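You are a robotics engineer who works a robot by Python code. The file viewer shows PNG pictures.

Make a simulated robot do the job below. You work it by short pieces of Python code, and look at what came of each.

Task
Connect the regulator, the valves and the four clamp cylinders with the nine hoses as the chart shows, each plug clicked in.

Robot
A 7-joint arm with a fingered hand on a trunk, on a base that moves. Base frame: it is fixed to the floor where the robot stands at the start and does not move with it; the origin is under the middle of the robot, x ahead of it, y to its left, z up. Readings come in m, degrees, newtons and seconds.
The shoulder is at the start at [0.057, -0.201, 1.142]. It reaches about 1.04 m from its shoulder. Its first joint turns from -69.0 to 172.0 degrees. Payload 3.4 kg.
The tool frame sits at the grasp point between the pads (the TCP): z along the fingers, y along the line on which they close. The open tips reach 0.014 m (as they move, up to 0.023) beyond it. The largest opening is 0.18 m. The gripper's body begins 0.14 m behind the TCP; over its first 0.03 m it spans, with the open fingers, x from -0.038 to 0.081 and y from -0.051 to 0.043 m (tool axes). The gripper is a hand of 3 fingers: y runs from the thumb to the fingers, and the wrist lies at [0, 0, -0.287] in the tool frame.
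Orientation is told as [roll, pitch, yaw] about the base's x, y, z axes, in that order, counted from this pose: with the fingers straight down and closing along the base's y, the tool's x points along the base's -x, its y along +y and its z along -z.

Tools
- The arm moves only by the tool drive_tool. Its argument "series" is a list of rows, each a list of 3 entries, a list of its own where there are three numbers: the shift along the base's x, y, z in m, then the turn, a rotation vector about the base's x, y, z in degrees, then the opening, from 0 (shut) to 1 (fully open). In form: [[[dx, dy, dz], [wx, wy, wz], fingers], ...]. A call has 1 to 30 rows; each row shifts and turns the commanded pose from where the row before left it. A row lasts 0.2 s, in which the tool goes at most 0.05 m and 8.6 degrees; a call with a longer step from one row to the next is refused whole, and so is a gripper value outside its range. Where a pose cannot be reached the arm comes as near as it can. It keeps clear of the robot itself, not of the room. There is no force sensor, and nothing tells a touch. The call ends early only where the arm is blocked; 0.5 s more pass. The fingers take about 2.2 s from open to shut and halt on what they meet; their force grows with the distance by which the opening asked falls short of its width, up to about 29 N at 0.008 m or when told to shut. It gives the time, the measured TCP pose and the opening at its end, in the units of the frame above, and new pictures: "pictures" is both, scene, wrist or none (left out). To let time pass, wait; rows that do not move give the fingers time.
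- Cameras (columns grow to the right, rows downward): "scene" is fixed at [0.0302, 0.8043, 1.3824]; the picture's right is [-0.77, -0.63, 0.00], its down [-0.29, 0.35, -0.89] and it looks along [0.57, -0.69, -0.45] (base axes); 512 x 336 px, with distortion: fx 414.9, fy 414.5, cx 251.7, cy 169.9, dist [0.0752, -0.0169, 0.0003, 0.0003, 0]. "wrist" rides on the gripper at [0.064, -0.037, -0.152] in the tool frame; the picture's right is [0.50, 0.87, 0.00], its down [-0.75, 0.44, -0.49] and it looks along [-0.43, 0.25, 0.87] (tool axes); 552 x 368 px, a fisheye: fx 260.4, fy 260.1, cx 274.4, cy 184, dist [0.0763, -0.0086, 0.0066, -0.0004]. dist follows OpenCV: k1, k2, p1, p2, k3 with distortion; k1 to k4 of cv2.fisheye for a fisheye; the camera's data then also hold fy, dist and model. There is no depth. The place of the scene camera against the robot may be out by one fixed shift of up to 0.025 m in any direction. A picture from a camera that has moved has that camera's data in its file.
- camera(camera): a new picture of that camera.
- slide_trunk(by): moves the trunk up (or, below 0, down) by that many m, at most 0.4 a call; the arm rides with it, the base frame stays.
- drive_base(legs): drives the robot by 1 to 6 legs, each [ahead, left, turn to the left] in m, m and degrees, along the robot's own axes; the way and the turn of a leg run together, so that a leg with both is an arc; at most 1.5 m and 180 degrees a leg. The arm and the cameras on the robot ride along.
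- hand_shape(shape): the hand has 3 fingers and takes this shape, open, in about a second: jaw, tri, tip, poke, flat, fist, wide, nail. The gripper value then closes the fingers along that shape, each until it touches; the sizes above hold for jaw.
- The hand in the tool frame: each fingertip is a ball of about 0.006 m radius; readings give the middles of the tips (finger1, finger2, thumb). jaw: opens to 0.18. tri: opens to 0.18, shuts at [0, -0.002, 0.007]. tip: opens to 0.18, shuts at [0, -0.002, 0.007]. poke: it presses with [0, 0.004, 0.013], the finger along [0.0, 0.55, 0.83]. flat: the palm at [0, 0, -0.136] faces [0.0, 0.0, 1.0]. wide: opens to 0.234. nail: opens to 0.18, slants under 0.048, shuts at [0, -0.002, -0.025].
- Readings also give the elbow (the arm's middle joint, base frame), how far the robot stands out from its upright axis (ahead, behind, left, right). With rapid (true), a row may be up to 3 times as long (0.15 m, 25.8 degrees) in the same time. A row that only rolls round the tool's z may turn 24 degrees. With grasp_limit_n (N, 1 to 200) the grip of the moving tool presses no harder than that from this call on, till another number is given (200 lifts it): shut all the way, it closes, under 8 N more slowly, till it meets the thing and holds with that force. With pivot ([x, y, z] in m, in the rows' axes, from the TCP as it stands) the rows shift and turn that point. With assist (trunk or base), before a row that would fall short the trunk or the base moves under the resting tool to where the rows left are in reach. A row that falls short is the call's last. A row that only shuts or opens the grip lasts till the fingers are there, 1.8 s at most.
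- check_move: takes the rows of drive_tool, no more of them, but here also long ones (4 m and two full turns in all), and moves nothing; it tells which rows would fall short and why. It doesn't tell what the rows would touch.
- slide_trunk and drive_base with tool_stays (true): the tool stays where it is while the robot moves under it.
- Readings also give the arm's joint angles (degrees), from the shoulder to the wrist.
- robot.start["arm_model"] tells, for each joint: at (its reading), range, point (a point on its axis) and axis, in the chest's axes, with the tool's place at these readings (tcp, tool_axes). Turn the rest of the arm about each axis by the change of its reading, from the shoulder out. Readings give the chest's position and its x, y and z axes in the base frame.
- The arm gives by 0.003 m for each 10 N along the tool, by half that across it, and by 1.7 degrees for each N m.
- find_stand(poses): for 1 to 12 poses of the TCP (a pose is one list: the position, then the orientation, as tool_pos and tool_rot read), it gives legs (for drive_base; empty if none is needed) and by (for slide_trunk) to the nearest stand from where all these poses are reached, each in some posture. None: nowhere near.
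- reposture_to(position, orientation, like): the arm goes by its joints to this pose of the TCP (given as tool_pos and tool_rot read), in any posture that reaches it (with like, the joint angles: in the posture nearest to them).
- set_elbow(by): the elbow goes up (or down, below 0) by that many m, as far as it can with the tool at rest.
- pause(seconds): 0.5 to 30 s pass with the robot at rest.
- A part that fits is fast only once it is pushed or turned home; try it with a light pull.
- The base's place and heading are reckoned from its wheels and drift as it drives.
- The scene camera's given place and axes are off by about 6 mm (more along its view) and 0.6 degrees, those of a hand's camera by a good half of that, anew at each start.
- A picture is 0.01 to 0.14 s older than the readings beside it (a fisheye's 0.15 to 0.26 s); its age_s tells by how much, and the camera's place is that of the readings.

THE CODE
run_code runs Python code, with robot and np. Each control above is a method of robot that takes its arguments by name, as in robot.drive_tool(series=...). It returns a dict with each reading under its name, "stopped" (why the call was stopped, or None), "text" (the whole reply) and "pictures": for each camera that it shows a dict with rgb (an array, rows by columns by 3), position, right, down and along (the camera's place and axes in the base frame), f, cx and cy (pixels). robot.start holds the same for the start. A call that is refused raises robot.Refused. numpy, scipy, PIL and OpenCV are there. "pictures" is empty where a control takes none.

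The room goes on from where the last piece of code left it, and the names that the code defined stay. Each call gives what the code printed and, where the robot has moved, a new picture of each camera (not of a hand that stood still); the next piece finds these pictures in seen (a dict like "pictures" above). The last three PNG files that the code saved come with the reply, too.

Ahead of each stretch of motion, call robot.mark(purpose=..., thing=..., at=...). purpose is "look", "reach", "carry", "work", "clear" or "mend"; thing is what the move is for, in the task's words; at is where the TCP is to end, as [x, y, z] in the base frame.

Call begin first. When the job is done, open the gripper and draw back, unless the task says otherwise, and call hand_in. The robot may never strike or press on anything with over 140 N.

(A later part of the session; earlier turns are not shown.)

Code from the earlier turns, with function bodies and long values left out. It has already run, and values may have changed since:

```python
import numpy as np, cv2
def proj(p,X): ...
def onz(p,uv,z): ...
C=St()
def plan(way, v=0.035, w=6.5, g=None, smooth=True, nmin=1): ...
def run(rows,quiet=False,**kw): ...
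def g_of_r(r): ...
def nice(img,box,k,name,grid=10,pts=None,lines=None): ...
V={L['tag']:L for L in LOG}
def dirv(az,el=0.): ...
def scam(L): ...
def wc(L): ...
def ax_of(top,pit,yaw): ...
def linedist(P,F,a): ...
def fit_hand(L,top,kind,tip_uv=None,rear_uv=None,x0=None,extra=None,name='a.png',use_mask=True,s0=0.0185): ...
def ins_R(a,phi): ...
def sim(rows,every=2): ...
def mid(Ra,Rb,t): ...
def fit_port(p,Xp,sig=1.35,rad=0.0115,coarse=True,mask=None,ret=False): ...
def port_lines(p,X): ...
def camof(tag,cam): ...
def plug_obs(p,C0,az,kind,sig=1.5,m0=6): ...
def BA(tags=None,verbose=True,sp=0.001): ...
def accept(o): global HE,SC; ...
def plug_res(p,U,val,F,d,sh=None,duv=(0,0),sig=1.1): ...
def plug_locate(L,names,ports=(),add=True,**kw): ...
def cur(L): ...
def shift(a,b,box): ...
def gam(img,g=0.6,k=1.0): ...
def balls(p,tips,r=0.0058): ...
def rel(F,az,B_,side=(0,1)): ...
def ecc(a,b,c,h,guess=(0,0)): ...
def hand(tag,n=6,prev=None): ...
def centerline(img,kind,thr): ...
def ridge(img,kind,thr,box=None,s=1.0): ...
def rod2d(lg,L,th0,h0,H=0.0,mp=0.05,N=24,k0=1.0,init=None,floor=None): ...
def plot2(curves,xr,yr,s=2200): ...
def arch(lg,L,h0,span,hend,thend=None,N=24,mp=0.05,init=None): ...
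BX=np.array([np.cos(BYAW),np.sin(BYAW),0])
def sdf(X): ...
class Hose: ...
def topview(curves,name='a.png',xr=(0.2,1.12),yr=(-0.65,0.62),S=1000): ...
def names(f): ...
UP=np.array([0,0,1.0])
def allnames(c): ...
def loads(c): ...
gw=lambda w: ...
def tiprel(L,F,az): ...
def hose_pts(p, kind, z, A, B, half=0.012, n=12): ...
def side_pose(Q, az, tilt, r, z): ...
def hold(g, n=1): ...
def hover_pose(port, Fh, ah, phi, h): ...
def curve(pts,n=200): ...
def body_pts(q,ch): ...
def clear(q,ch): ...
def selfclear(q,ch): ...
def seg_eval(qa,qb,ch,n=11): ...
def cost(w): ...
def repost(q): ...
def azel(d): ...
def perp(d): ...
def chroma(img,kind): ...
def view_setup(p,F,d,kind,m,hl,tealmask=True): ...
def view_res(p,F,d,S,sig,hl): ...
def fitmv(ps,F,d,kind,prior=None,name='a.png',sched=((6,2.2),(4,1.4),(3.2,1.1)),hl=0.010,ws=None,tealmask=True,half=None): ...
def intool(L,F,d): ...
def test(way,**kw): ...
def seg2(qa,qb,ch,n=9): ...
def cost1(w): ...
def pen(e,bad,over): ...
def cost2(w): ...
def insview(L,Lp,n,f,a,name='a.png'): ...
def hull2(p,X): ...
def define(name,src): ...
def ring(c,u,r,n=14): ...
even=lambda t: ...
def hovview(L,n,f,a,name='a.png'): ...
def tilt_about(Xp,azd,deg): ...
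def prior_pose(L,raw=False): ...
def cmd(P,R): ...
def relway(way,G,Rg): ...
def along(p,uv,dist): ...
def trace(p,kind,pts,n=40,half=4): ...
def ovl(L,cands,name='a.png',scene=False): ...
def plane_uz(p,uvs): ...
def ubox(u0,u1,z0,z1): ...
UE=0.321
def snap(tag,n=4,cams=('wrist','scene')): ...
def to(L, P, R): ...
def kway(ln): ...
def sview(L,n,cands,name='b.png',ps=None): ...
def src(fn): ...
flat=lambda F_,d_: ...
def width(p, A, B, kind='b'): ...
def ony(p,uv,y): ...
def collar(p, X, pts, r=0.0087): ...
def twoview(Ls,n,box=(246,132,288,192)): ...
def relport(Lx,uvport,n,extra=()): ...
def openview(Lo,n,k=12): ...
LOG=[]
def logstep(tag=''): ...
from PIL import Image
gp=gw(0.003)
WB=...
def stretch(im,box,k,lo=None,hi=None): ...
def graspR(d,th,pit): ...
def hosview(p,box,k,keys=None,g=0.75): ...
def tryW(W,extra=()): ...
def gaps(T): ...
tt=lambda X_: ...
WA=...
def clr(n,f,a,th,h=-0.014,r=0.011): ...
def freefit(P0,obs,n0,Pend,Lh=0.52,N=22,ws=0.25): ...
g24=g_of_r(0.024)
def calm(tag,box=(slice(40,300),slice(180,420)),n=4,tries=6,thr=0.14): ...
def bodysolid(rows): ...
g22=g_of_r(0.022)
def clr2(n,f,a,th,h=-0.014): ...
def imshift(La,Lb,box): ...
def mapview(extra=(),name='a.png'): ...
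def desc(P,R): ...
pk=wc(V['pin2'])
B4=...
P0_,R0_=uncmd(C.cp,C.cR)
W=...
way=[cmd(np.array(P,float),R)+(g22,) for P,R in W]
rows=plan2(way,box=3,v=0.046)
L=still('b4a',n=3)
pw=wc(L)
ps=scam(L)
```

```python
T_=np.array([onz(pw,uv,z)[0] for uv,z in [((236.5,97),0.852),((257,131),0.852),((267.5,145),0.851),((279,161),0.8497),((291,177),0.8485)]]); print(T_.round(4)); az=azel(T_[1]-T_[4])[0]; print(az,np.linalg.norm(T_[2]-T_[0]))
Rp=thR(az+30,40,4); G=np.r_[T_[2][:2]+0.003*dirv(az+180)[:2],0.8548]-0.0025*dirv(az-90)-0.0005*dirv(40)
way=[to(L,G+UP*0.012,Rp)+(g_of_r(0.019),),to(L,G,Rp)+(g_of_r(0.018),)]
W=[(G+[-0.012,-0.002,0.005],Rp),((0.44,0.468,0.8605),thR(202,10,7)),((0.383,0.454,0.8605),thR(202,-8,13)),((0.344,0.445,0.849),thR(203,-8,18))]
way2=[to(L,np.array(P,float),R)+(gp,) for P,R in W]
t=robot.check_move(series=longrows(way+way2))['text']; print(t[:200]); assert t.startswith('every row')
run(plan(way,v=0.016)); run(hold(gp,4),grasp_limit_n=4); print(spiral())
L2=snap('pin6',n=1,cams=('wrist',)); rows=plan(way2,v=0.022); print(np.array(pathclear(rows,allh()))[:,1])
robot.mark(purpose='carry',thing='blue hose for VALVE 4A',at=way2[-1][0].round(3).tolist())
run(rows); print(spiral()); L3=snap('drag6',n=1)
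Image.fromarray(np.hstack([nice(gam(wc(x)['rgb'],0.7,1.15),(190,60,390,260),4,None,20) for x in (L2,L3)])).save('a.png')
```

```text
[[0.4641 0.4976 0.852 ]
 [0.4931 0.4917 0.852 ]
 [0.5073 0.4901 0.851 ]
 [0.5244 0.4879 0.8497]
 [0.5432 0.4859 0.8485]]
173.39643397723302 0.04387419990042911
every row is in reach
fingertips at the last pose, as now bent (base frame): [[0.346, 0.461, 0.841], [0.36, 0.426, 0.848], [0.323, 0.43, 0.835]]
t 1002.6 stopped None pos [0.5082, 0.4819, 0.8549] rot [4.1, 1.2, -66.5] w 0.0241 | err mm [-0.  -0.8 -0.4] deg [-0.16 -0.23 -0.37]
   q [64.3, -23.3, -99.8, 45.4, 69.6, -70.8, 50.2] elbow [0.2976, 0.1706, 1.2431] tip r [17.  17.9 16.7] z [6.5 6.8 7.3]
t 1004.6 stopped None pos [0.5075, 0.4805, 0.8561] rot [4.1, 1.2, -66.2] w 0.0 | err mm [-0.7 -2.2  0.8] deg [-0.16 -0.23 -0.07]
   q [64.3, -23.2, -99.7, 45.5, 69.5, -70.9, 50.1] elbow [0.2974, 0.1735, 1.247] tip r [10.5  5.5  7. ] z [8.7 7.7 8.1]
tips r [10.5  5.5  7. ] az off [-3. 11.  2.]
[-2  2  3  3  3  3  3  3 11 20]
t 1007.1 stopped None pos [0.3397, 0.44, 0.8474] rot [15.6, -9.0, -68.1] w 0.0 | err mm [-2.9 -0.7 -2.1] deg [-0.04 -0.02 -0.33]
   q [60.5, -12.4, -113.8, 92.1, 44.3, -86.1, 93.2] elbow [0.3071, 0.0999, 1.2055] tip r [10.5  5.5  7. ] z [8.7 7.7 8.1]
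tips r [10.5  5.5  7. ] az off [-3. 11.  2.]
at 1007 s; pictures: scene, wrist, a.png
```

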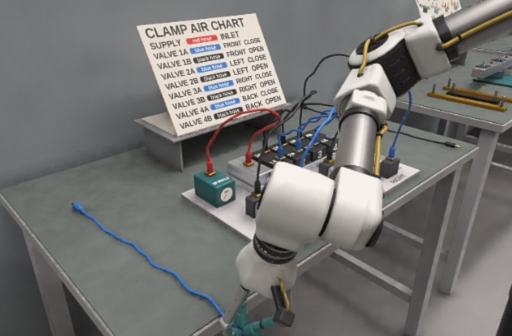

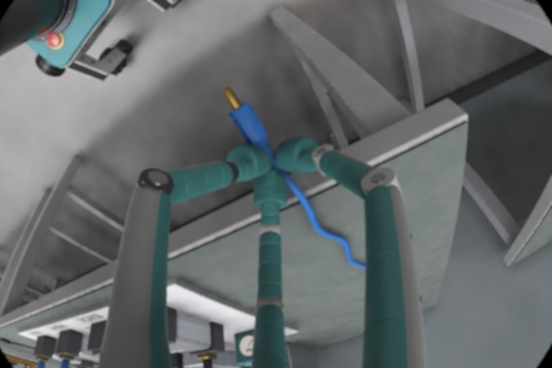

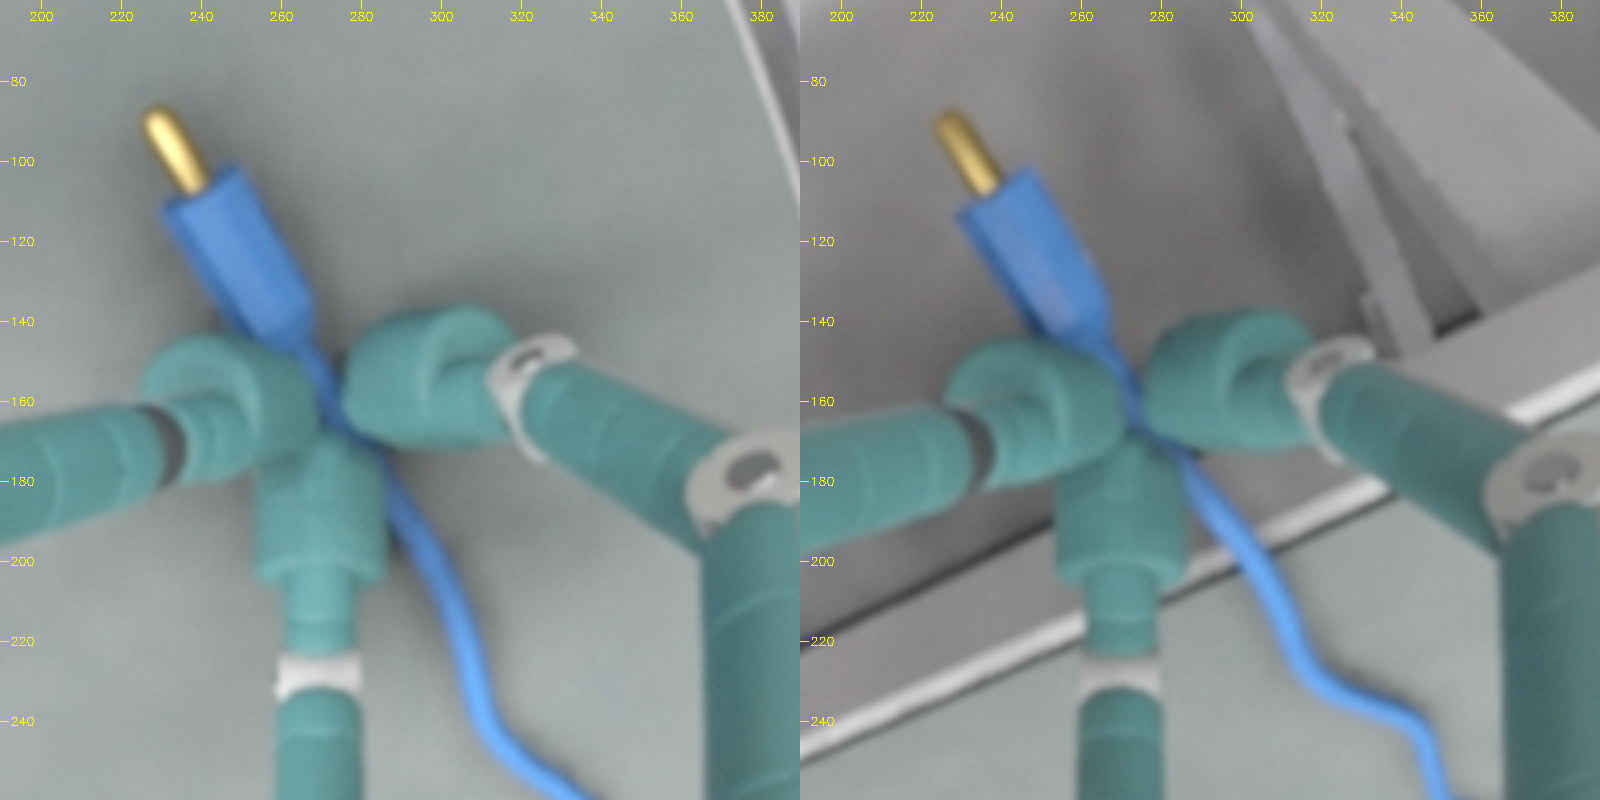

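```python
g18=g_of_r(0.018)
robot.mark(purpose='reach',thing='blue hose for VALVE 4A',at=(C.cp+[0.004,0.004,-0.02]).round(3).tolist())
run(hold(g18,3),grasp_limit_n=14); L=calm('b4e',n=3); pw=wc(L); ps=scam(L)
Image.fromarray(np.hstack([nice(gam(x['rgb'],0.7,1.15),(210,70,350,240),6,None,10) for x in (pw,wc(V['b3e']))])).save('a.png'); Image.fromarray(nice(gam(ps['rgb'],0.7,1.15),(180,280,280,336),10,None,10)).save('b.png')
```

```text
t 1008.5 stopped None pos [0.3398, 0.4402, 0.8475] rot [15.6, -9.0, -68.0] w 0.0244 | err mm [-2.8 -0.5 -2. ] deg [-0.04 -0.02 -0.23]
   q [60.6, -12.4, -113.8, 92.0, 44.3, -86.1, 93.2] elbow [0.3071, 0.0999, 1.2055] tip r [18.5 18.6 18.7] z [6.5 6.7 7. ]
calm 1 0.03
at 1012 s; pictures: scene, wrist, a.png, b.png
```

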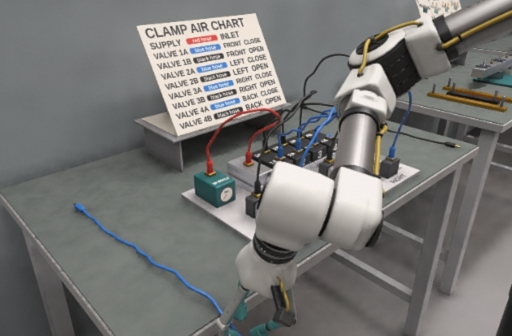

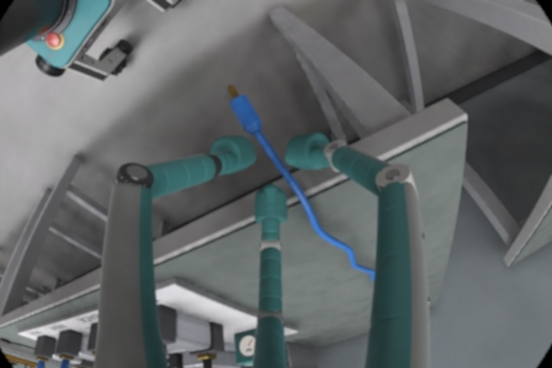

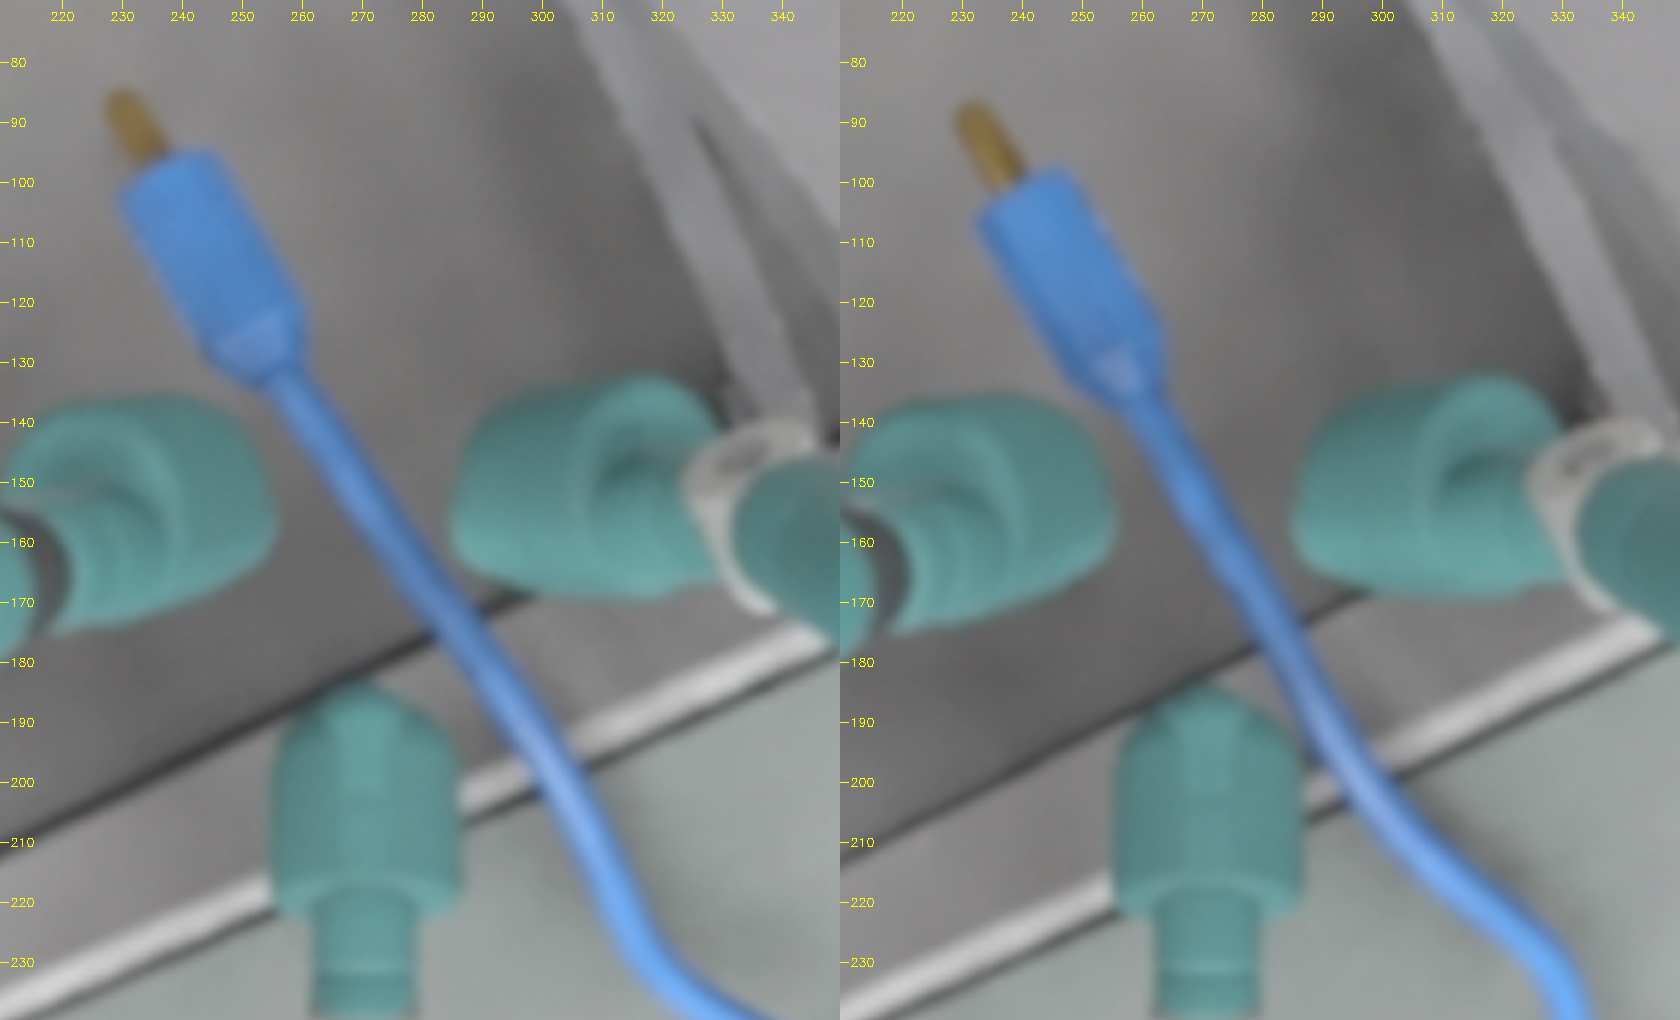

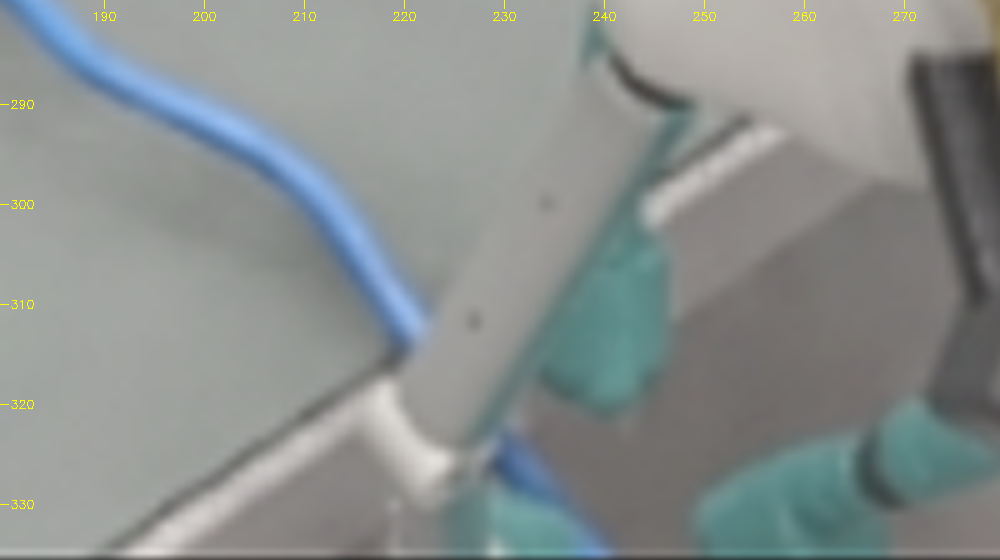

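```python
i=[k for k,l in enumerate(LOG) if l['tag']=='b3e'][-1]
for l in LOG[i-1:i+4]: print(l['tag'],desc(*uncmd(l['p'],l['R'])),spiral(l['tips']))
print([k for k in V.keys() if 'scoop' in k or 'pin' in k])
for nm,Lx,fr,rr in (('b3',V['b3e'],(240.5,102),(258,134.5)),('b4',L,(238,99),(255.5,131))):
    p=wc(Lx); F_,d_=fit2([p],onz(p,fr,0.80)[0],onz(p,fr,0.80)[0]-onz(p,rr,0.82)[0],'b',name='a.png'); print(nm,'rear',(F_-d_*0.029).round(4),(F_-d_*0.029)@BX-UE)
print(match3(pw,[(275,160),(285,173),(295,188),(303,201),(311,217),(320,232)],ps,[(240,335),(235,329),(230,323),(221,313),(215,305),(210,298),(200,291),(190,287)]).round(4))
```

```text
pin2 ([0.527, 0.442, 0.928], 'th 200 z-az 40 lean 4') tips r [10.   4.3  7.6] az off [-3.  8.  1.]
b3e ([0.343, 0.448, 0.848], 'th 203 z-az -8 lean 18') tips r [18.2 19.4 19.6] az off [-1. -2. -2.]
pin0 ([0.346, 0.447, 0.826], 'th 208 z-az -6 lean 30') tips r [18.2 19.4 19.6] az off [-1. -2. -2.]
pin1 ([0.346, 0.447, 0.826], 'th 208 z-az -6 lean 30') tips r [13.2  6.7  4.3] az off [ 1. -0.  1.]
lift ([0.745, 0.384, 1.357], 'th 276 z-az 27 lean 42') tips r [12.2  5.   3.6] az off [ 9. 13.  2.]
['b2pinch', 'k1pinch', 'pin0', 'pin1', 'pin2', 'pin3', 'pin3b', 'pin3c', 'pin4', 'pin5', 'pin6']
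F [0.313  0.4527 0.7968] az,el [176.7 -42.4] sd [0.4 0.3 0.8] [0.4 1. ] rad/off [ 0.07 -0.   -0.  ] cost 51
b3 rear [0.3344 0.4515 0.8164] -0.04882490616870605
F [0.3098 0.4498 0.7939] az,el [179.4 -47.3] sd [0.4 0.3 0.9] [0.4 1. ] rad/off [ 0.07 -0.    0.  ] cost 53
b4 rear [0.3295 0.4495 0.8153] -0.05343247962648451
[[0.345  0.4513 0.8354 0.7508]
 [0.3531 0.4526 0.8435 0.0232]
 [0.3657 0.4517 0.8487 0.0273]
 [0.3796 0.4495 0.851  0.064 ]
 [0.3996 0.4448 0.8526 0.0457]
 [0.4139 0.4434 0.8599 0.0343]]
at 1012 s; pictures: a.png
```

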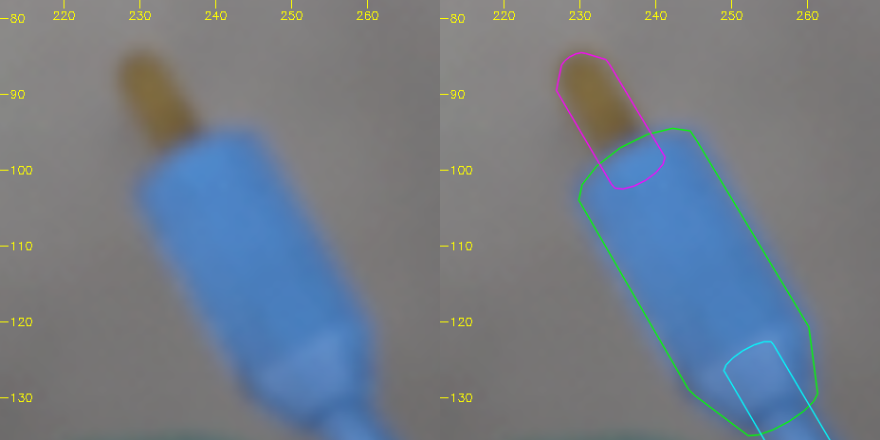

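```python
Ps,Rs=cur(V['pin0']); Ps=Ps+np.array([0.3295-0.3344,0.4495-0.4515,0.8153-0.8164])+[0.001,0.001,0]; print(desc(Ps,Rs))
way=[to(L,Ps,Rs)+(g18,)]; rows=plan(way,v=0.008,w=4); k,t=ok(rows); print(len(rows),k,np.array(pathclear(rows,allh()))[:,1],bodysolid(rows)); assert k
run(rows); run(hold(gp,4),grasp_limit_n=5); print(spiral())
L2=snap('pin7',n=2); Image.fromarray(np.hstack([nice(gam(wc(x)['rgb'],0.7,1.15),(210,90,350,240),6,None,10) for x in (L2,V['pin1'])])).save('a.png')
```

```text
([0.343, 0.446, 0.824], 'th 208 z-az -6 lean 30')
5 True [13 12 11  9  9  8] [128 125 122 119 117 115]
t 1013.9 stopped None pos [0.3412, 0.4376, 0.8247] rot [27.0, -14.9, -69.4] w 0.0244 | err mm [-2.  -2.4 -0.8] deg [ 0.03 -0.29 -0.21]
   q [54.3, -14.6, -120.5, 88.6, 29.3, -91.1, 97.6] elbow [0.2786, 0.1161, 1.1726] tip r [18.5 18.6 18.7] z [6.5 6.7 7. ]
t 1015.8 stopped None pos [0.3414, 0.4378, 0.8261] rot [26.8, -14.9, -69.5] w 0.0 | err mm [-1.8 -2.2  0.6] deg [-0.04 -0.11 -0.36]
   q [54.4, -14.5, -120.4, 88.8, 29.4, -91.1, 97.6] elbow [0.2797, 0.1111, 1.1709] tip r [8.3 6.5 3.7] z [9.  8.6 8.1]
tips r [8.3 6.5 3.7] az off [-0.  1.  5.]
at 1016 s; pictures: scene, wrist, a.png
```

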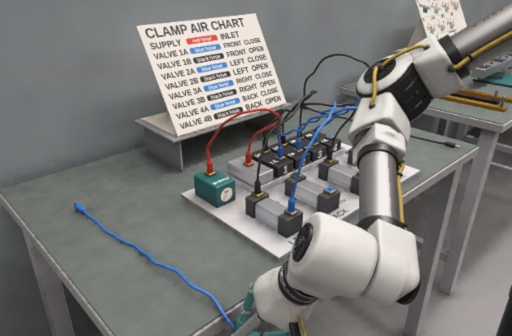

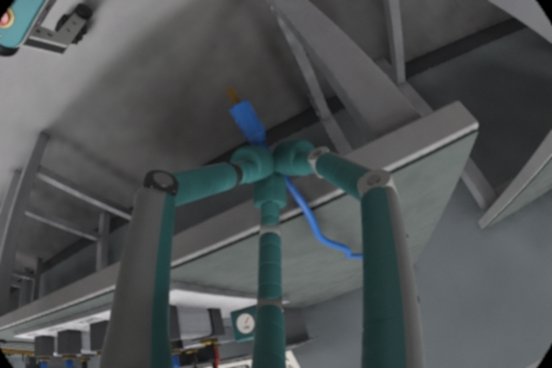

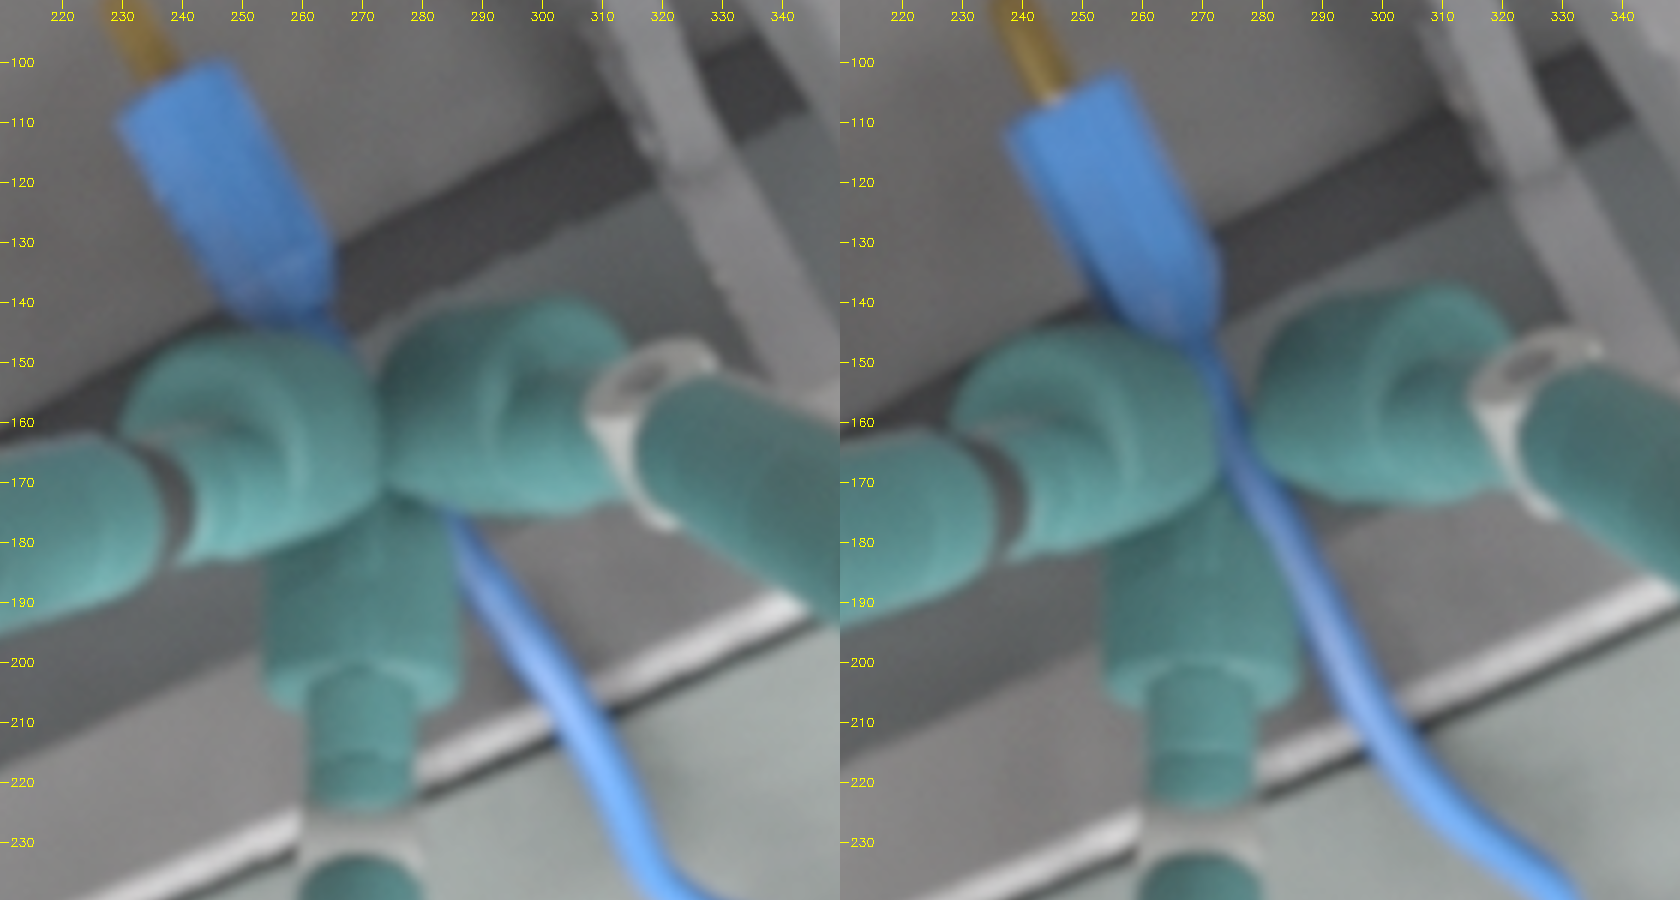

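```python
robot.mark(purpose='mend',thing='blue hose for VALVE 4A',at=(C.cp+[0.003,0,-0.01]).round(3).tolist())
run(hold(g18,3),grasp_limit_n=14); L1=calm('b4e2',n=3); pw1=wc(L1)
Image.fromarray(np.hstack([nice(gam(x['rgb'],0.7,1.15),(210,70,350,240),6,None,10) for x in (pw1,wc(V['pin0']))])).save('a.png')
for nm,Lx,fr,rr in (('b3',V['pin0'],(243,108),(263,143)),('b4',L1,(238,105),(258,140))):
    p=wc(Lx); F_,d_=fit2([p],onz(p,fr,0.795)[0],onz(p,fr,0.795)[0]-onz(p,rr,0.815)[0],'b',name='b.png'); Pt,Rt=cur(Lx); print(nm,'rear',(F_-d_*0.029).round(4),'in tool',(Rt.T@(F_-d_*0.029-Pt)*1e3).round(1),(Rt.T@d_).round(2))
```

```text
t 1017.3 stopped None pos [0.3415, 0.4378, 0.8261] rot [26.9, -14.9, -69.5] w 0.0255 | err mm [-1.7 -2.2  0.6] deg [-0.   -0.2  -0.34]
   q [54.4, -14.5, -120.4, 88.8, 29.4, -91.1, 97.6] elbow [0.2797, 0.1111, 1.1709] tip r [19.  18.6 18.7] z [6.9 7.  7.1]
calm 1 0.03
F [0.3128 0.4538 0.7952] az,el [175.7 -46. ] sd [0.4 0.2 0.6] [0.3 0.9] rad/off [ 0.07 -0.    0.  ] cost 73
b3 rear [0.3328 0.4523 0.816 ] in tool [ 11.6 -12.9   0.6] [ 0.47 -0.84  0.27]
F [0.3092 0.4472 0.7895] az,el [-178.5  -48. ] sd [0.4 0.2 0.6] [0.4 0.9] rad/off [ 0.07 -0.    0.  ] cost 77
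b4 rear [0.3286 0.4478 0.811 ] in tool [ 12.2 -16.3   5.6] [ 0.4  -0.86  0.3 ]
at 1021 s; pictures: scene, wrist, a.png, b.png
```

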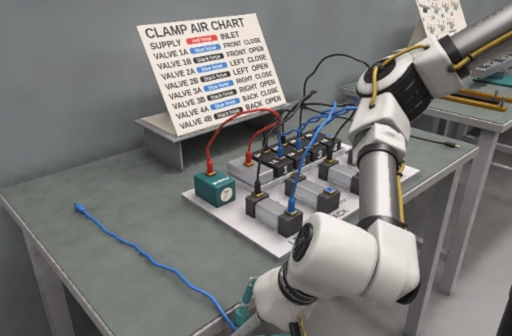

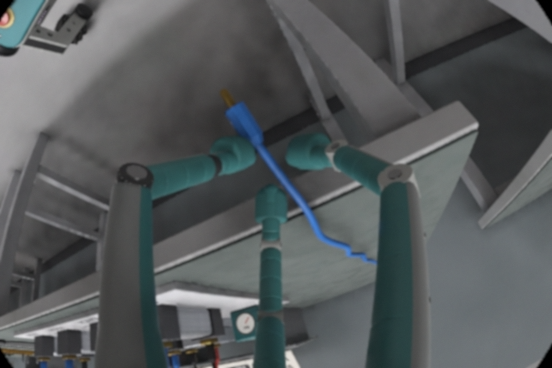

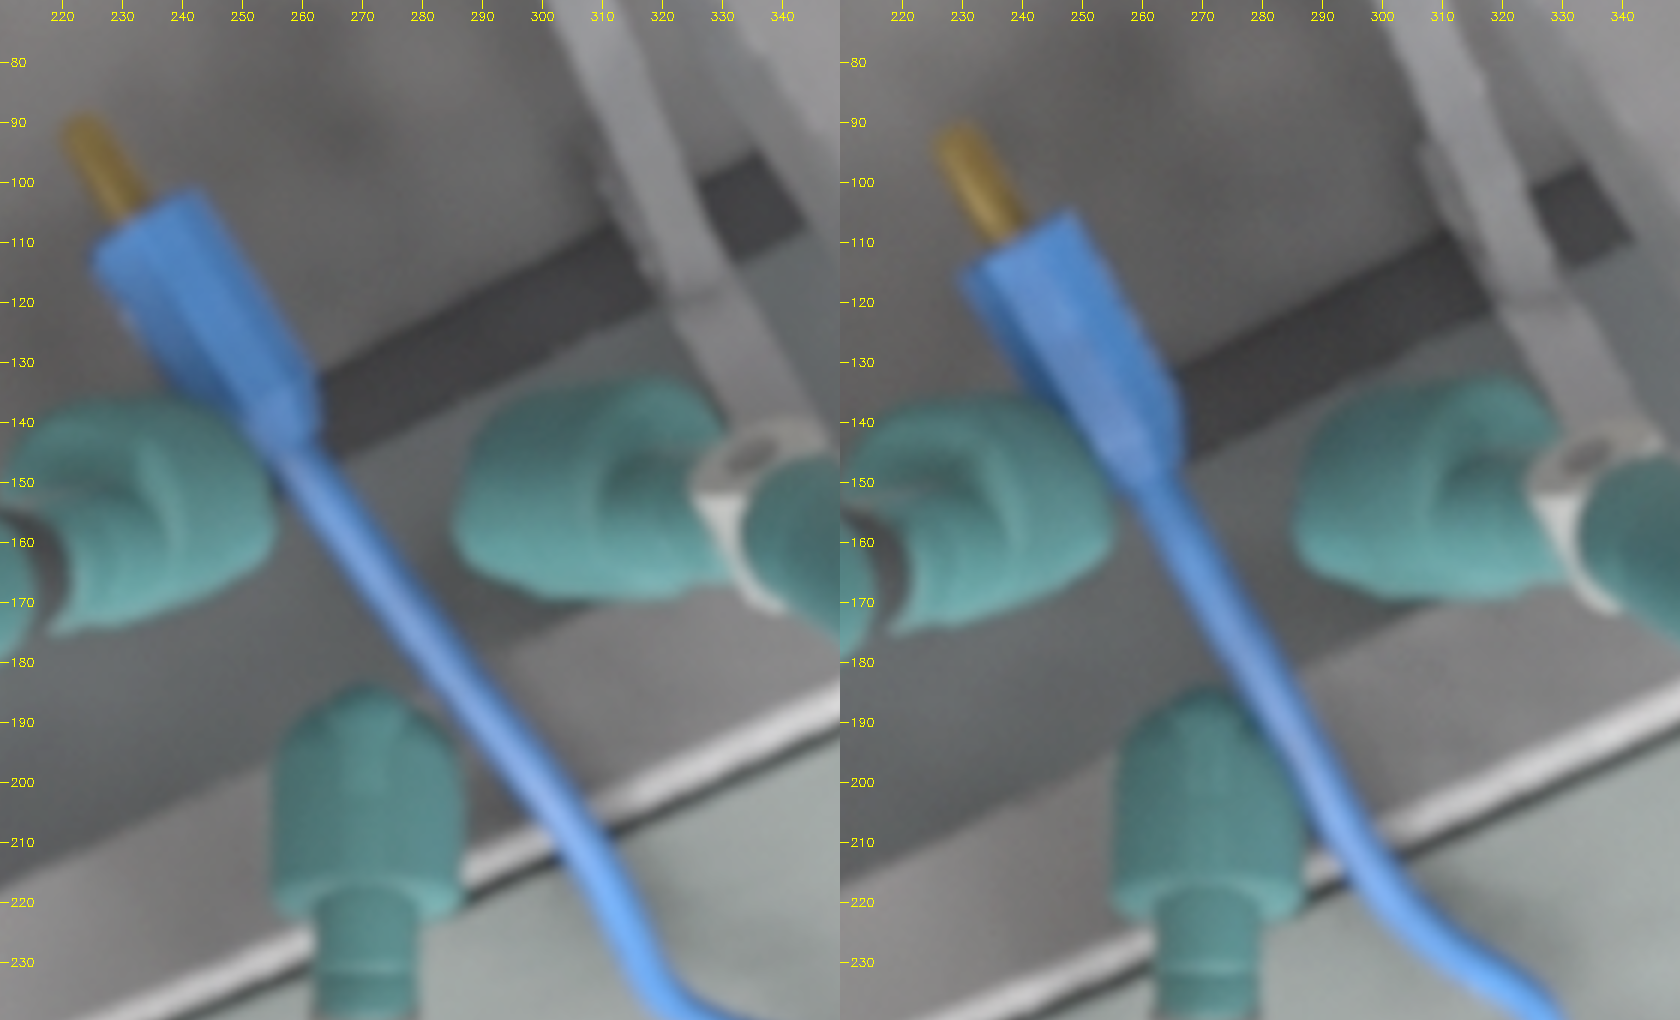

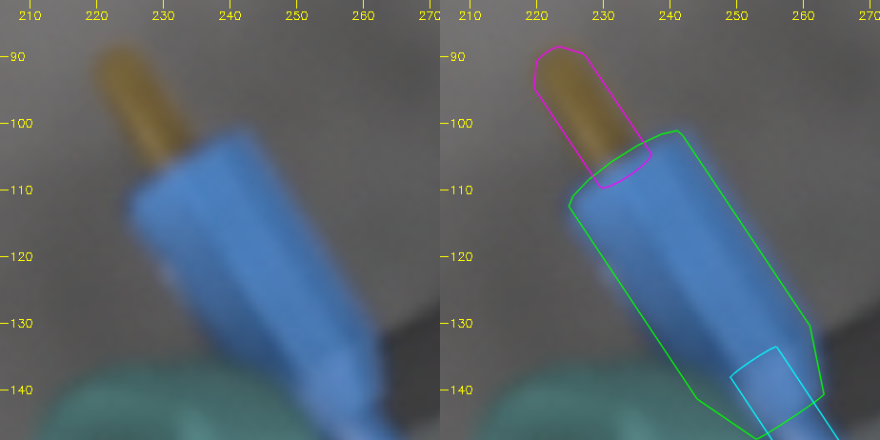

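```python
Pt,Rt=cur(L1); g20=g_of_r(0.0205)
Pn=Pt+Rt[:,2]*0.009+d_*0.002-Rt@np.array([0.866,0.5,0])*0.001
rows=plan([to(L1,Pn,Rt)+(g20,)],v=0.005); pc=np.array(pathclear(rows,allh()))[:,1]; print((Pn-Pt).round(4),pc,fclear(Pn,Rt,0.0205)); assert ok(rows)[0] and pc.min()>=1
run(rows); run(hold(gp,4),grasp_limit_n=5); print(spiral())
L2=snap('pin8',n=2); Image.fromarray(np.hstack([nice(gam(wc(x)['rgb'],0.7,1.15),(210,90,350,240),6,None,10) for x in (L2,V['pin1'])])).save('a.png')
```

```text
[ 0.0031 -0.0015 -0.0092] [8 5 2] 0.003255112199116874
t 1021.8 stopped None pos [0.3429, 0.4382, 0.8157] rot [26.9, -14.9, -69.5] w 0.0295 | err mm [-3.4 -0.2 -0.6] deg [-0.   -0.2  -0.34]
   q [53.7, -14.6, -120.9, 87.1, 28.9, -89.8, 97.3] elbow [0.2754, 0.1131, 1.1641] tip r [22.2 19.9 20.9] z [7.1 7.8 7.5]
t 1023.7 stopped None pos [0.3428, 0.4382, 0.8157] rot [26.9, -14.9, -69.5] w 0.0 | err mm [-3.5 -0.2 -0.6] deg [-0.   -0.2  -0.34]
   q [53.7, -14.6, -120.9, 87.1, 28.9, -89.8, 97.3] elbow [0.2754, 0.1131, 1.1641] tip r [10.9  5.8  4.1] z [8.  7.6 7.6]
tips r [10.9  5.8  4.1] az off [ 6.  4. -1.]
at 1024 s; pictures: scene, wrist, a.png
```

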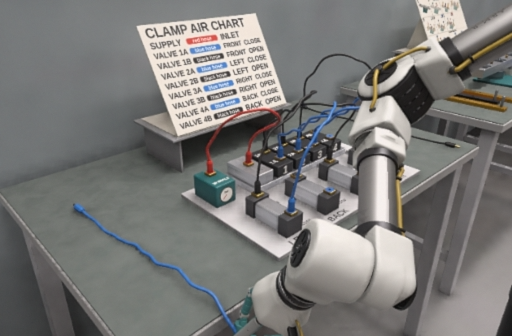

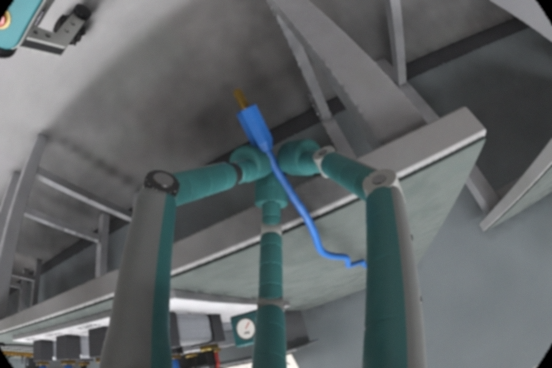

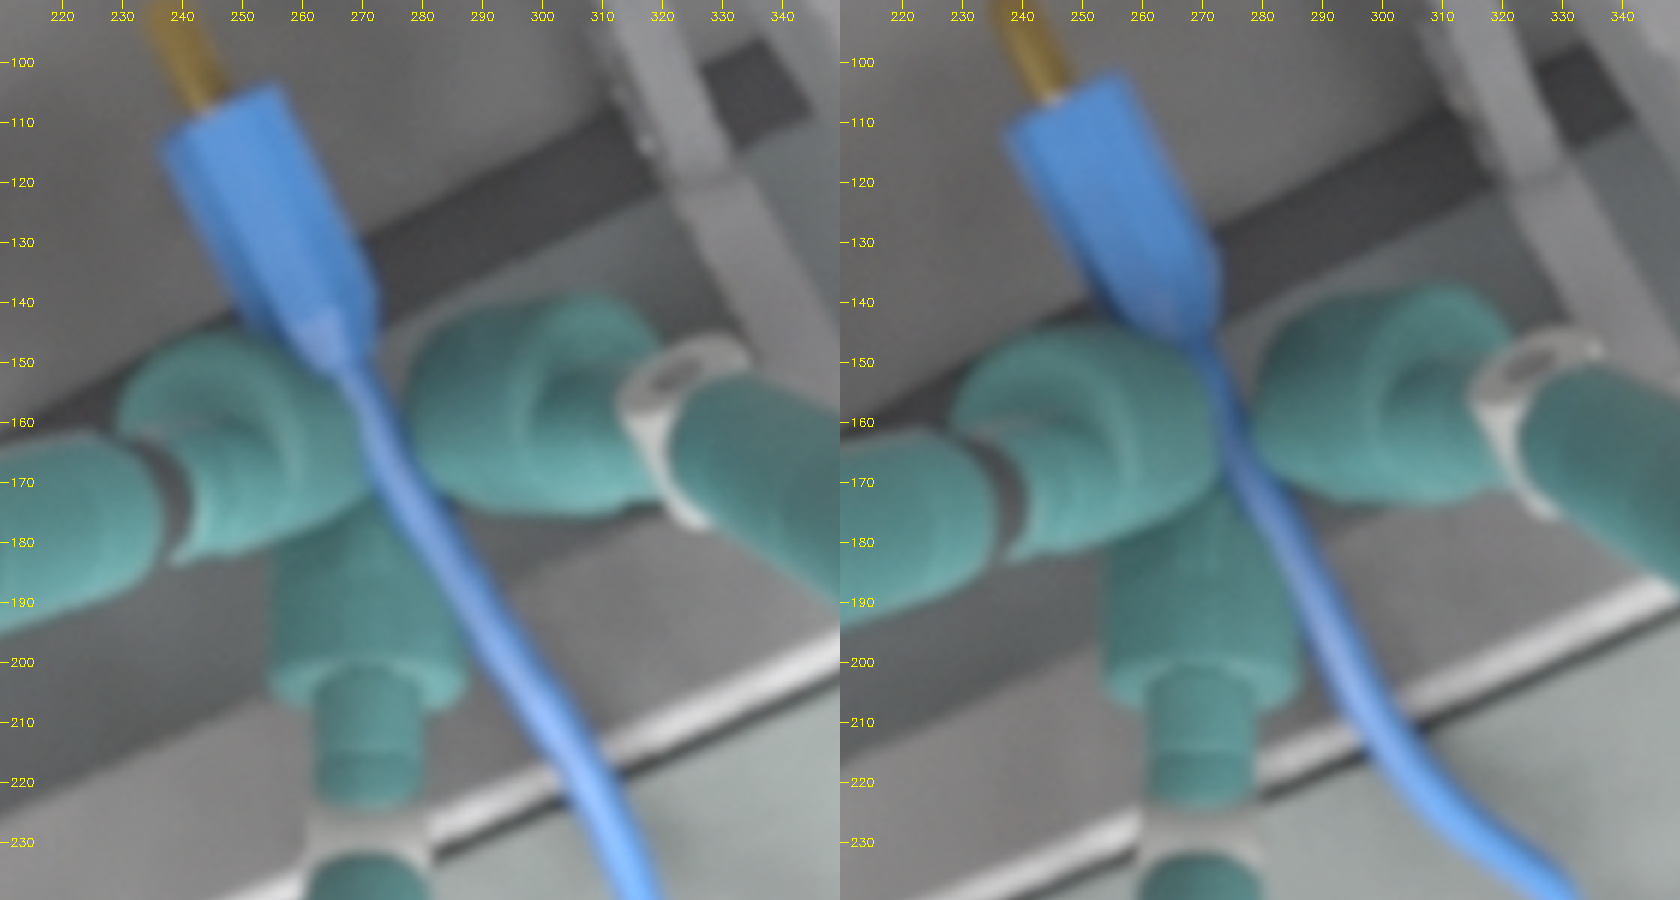

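```python
W1=[((0.338,0.445,0.84),thR(208,-6,28))]+list(WA[:4])
way=[cmd(np.array(P,float),R)+(gp,) for P,R in W1]; way_t=[cmd(np.array(P,float),R)+(gp,) for P,R in WA[4:]]; way_b=[cmd(np.array(P,float),R)+(gp,) for P,R in WB]
print(robot.check_move(series=longrows(way+way_t+way_b))['text'][:200])
rows=prep(way,box=4,v=0.036); print(bodysolid(rows)); assert ok(rows)[0] and len(rows)<=30
robot.mark(purpose='carry',thing='blue hose for VALVE 4A',at=way_b[-1][0].round(3).tolist())
run(rows); print(spiral()); L=snap('lift4',n=1)
Image.fromarray(np.hstack([cv2.resize(gam(wc(L)['rgb'],0.7,1.1),(828,552)),cv2.resize(gam(scam(L)['rgb'],0.75,1.1),(841,552))])).save('a.png')
```

```text
every row is in reach
fingertips at the last pose, as now bent (base frame): [[0.229, -0.319, 0.818], [0.231, -0.333, 0.818], [0.222, -0.33, 0.818]]
24 every row is in reach
fingertips at the last pose, as now bent (base frame): [[0.738, 0.388, 1.348], [0.749, 0.384, 1.356], [0.746, 0.377, 1.35]]
hose  [230 230 229 226 222 219 218 222 224 223 220 219 216 210 209 212 221 234 251 272 296 318 336 346 350]
solid [ 10  12  16  18  30  53  81 110 138 165 191 218 244 270 297 314 332 351 367 359 355 345 333 325 322]
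body  [251 251 250 246 240 234 230 231 235 241 237 236 239 245 255 267 281 295 304 310 318 327 334 339 340]
[106 110 119 132 151 175 200 228 257 284 310 336 357 371 387 404 421 430 429 428 411 395 383 376 374]
t 1029.2 stopped None pos [0.7421, 0.3789, 1.3606] rot [21.9, -35.9, -7.2] w 0.0 | err mm [-1.4 -1.2  1.8] deg [ 0.28 -0.16 -0.05]
   q [98.1, 2.1, -78.3, 71.8, 65.5, -73.5, -18.5] elbow [0.3718, 0.0062, 1.4555] tip r [10.9  6.   4.1] z [7.  8.3 7.6]
tips r [10.9  6.   4.1] az off [ 9. -3. -1.]
at 1030 s; pictures: scene, wrist, a.png
```

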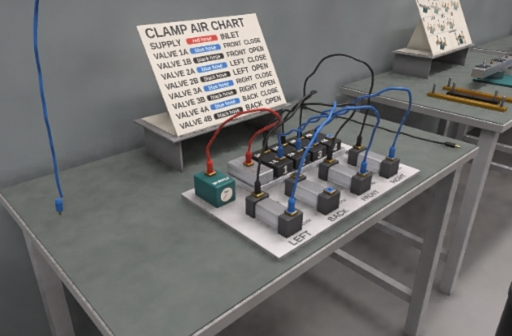

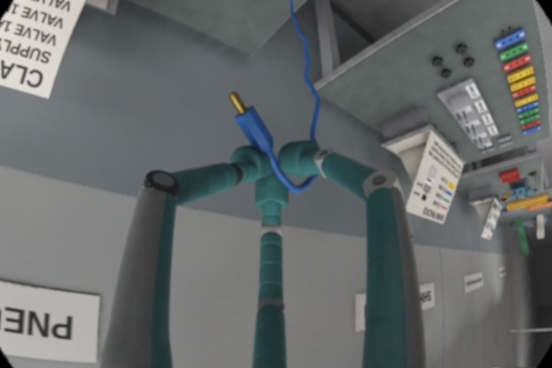

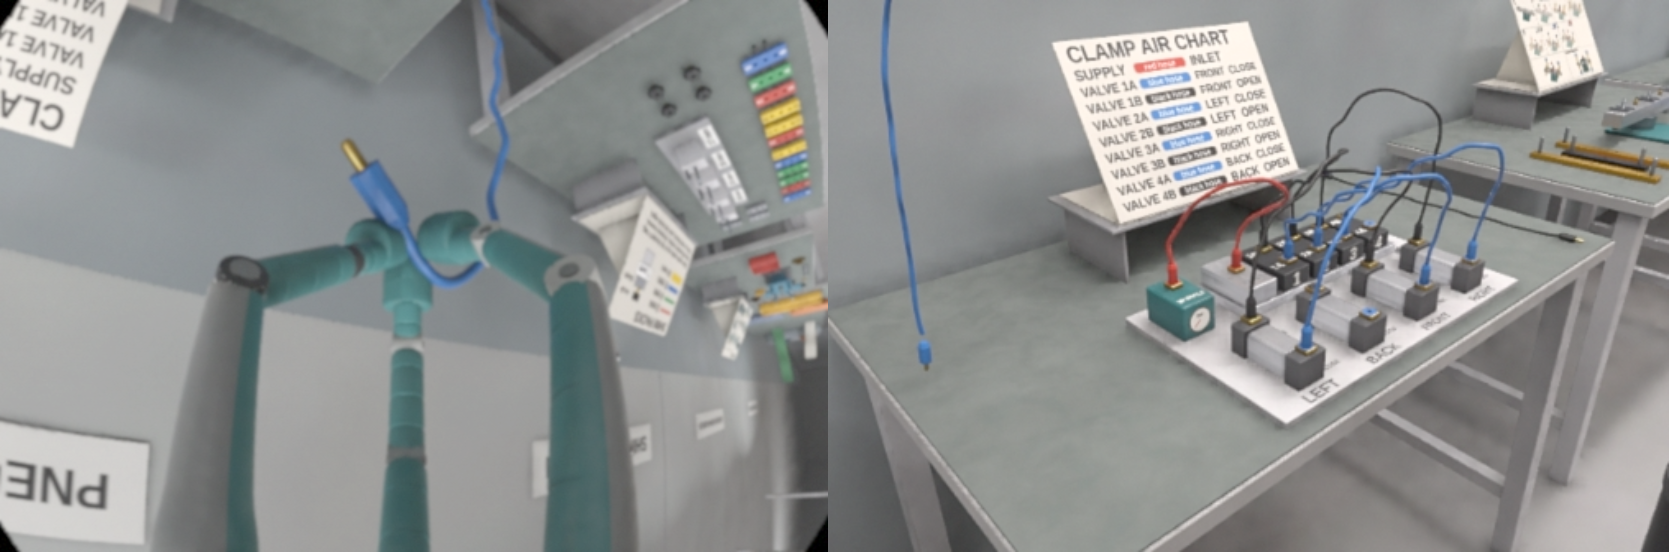

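```python
rows=plan2(way_t,box=6,v=0.04); print(len(rows)); assert ok(rows)[0] and len(rows)<=30
run(rows); print(spiral()); L=snap('far4',n=1)
Image.fromarray(np.hstack([cv2.resize(gam(wc(L)['rgb'],0.7,1.1),(828,552)),nice(gam(scam(L)['rgb'],0.75,1.1),(230,0,430,138),4,None,20)])).save('a.png')
```

```text
27
t 1039.7 stopped None pos [0.7329, -0.4101, 1.383] rot [-24.7, -32.7, 12.5] w 0.0 | err mm [-1.7 -0.1 -0.8] deg [-0.1  -0.1   0.05]
   q [104.0, 55.5, -83.8, 70.0, 64.6, -78.8, -82.2] elbow [0.2245, -0.31, 1.4608] tip r [10.9  6.   4.1] z [7.  8.3 7.6]
tips r [10.9  6.   4.1] az off [ 9. -3. -1.]
at 1040 s; pictures: scene, wrist, a.png
```

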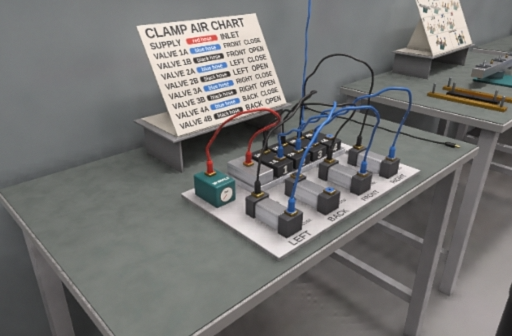

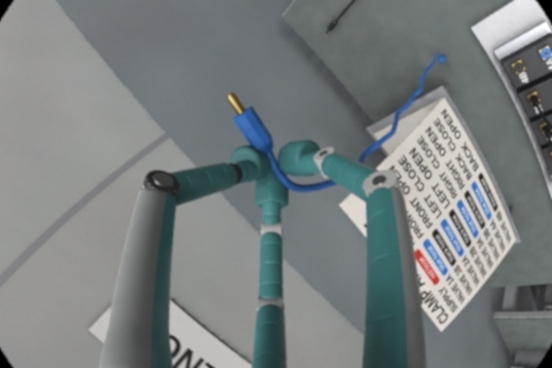

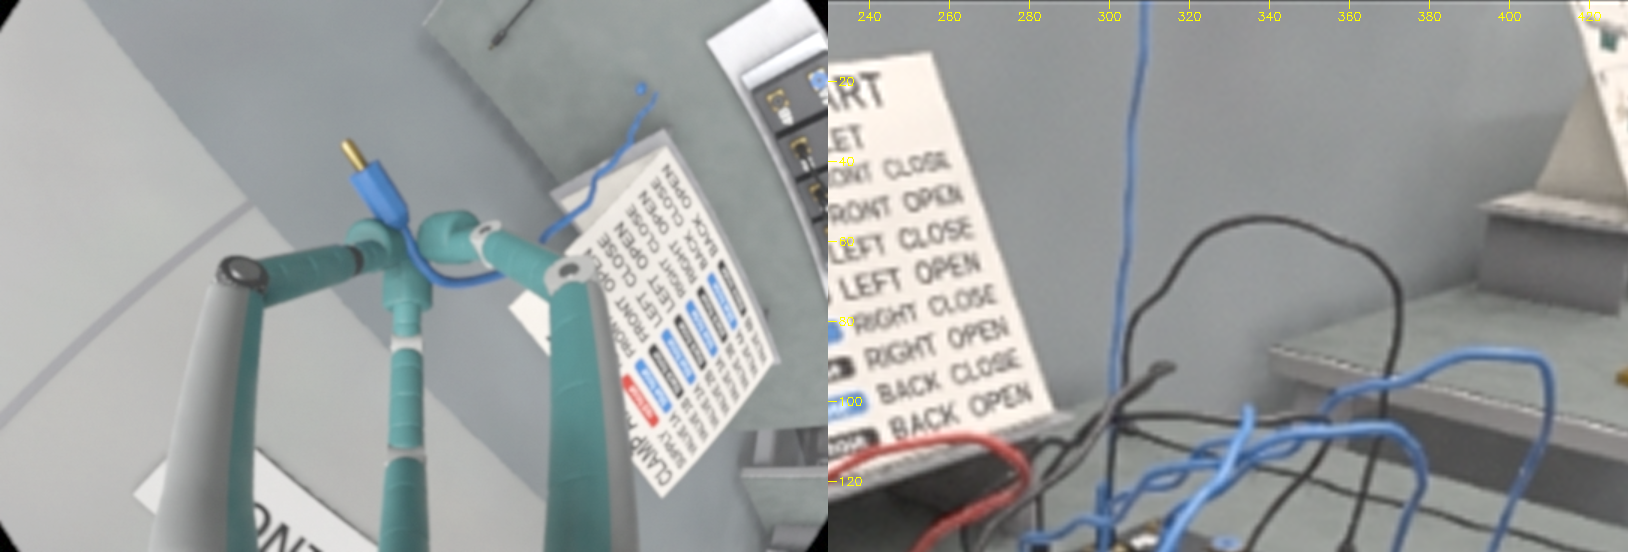

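```python
W2=list(WB[:4])+[((0.243,-0.327,0.862),thR(196)),((0.208,-0.324,0.815),thR(192))]
way=[cmd(np.array(P,float),R)+(gp,) for P,R in W2]; rows=prep(way,box=4,v=0.036); assert ok(rows)[0] and len(rows)<=30 and np.array(pathclear(rows,allh())).min()>5
run(rows); print(spiral())
robot.mark(purpose='reach',thing='blue plug for VALVE 4A',at=(C.cp-UP*0.06).round(3).tolist())
run(hold(g24,3),grasp_limit_n=14); L=calm('b4h',n=4); pw=wc(L); ps=scam(L)
Image.fromarray(np.hstack([nice(gam(pw['rgb'],0.7,1.15),(220,70,380,290),4,None,10),nice(gam(ps['rgb'],0.7,1.2),(410,150,490,238),10,None,10)[:880]])).save('a.png')
```

```text
26 every row is in reach
fingertips at the last pose, as now bent (base frame): [[0.211, -0.322, 0.804], [0.21, -0.335, 0.803], [0.202, -0.332, 0.804]]
hose  [333 330 320 305 284 260 237 216 195 175 155 137 123 113 107 106 108  94  86  87  94 108 127 144 157 165 168]
solid [228 230 236 247 264 278 274 274 276 281 289 272 247 224 203 183 163 141 116  91  66  40  21  21  25  30  31]
body  [364 361 353 339 319 298 277 256 237 218 199 180 165 150 138 130 126 125 118 109 107 111 120 132 140 145 147]
t 1050.7 stopped None pos [0.2046, -0.331, 0.8111] rot [0.2, 0.1, -77.8] w 0.0 | err mm [-2.9 -1.3 -2.7] deg [ 0.14 -0.17  0.11]
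   q [53.4, 94.7, -111.8, 119.6, 54.0, -40.2, 29.1] elbow [-0.0187, -0.3984, 1.3859] tip r [10.2  6.9  4.1] z [7.8 8.9 7.6]
tips r [10.2  6.9  4.1] az off [ 8.  3. -1.]
t 1052.1 stopped None pos [0.2057, -0.331, 0.8117] rot [0.2, 0.1, -77.8] w 0.0356 | err mm [-1.8 -1.3 -2.1] deg [ 0.14 -0.17  0.11]
   q [53.4, 94.8, -111.7, 119.6, 54.1, -40.2, 29.0] elbow [-0.0187, -0.3984, 1.3859] tip r [23.8 24.3 25.3] z [7.  7.1 7. ]
calm 1 0.02
at 1056 s; pictures: scene, wrist, a.png
```

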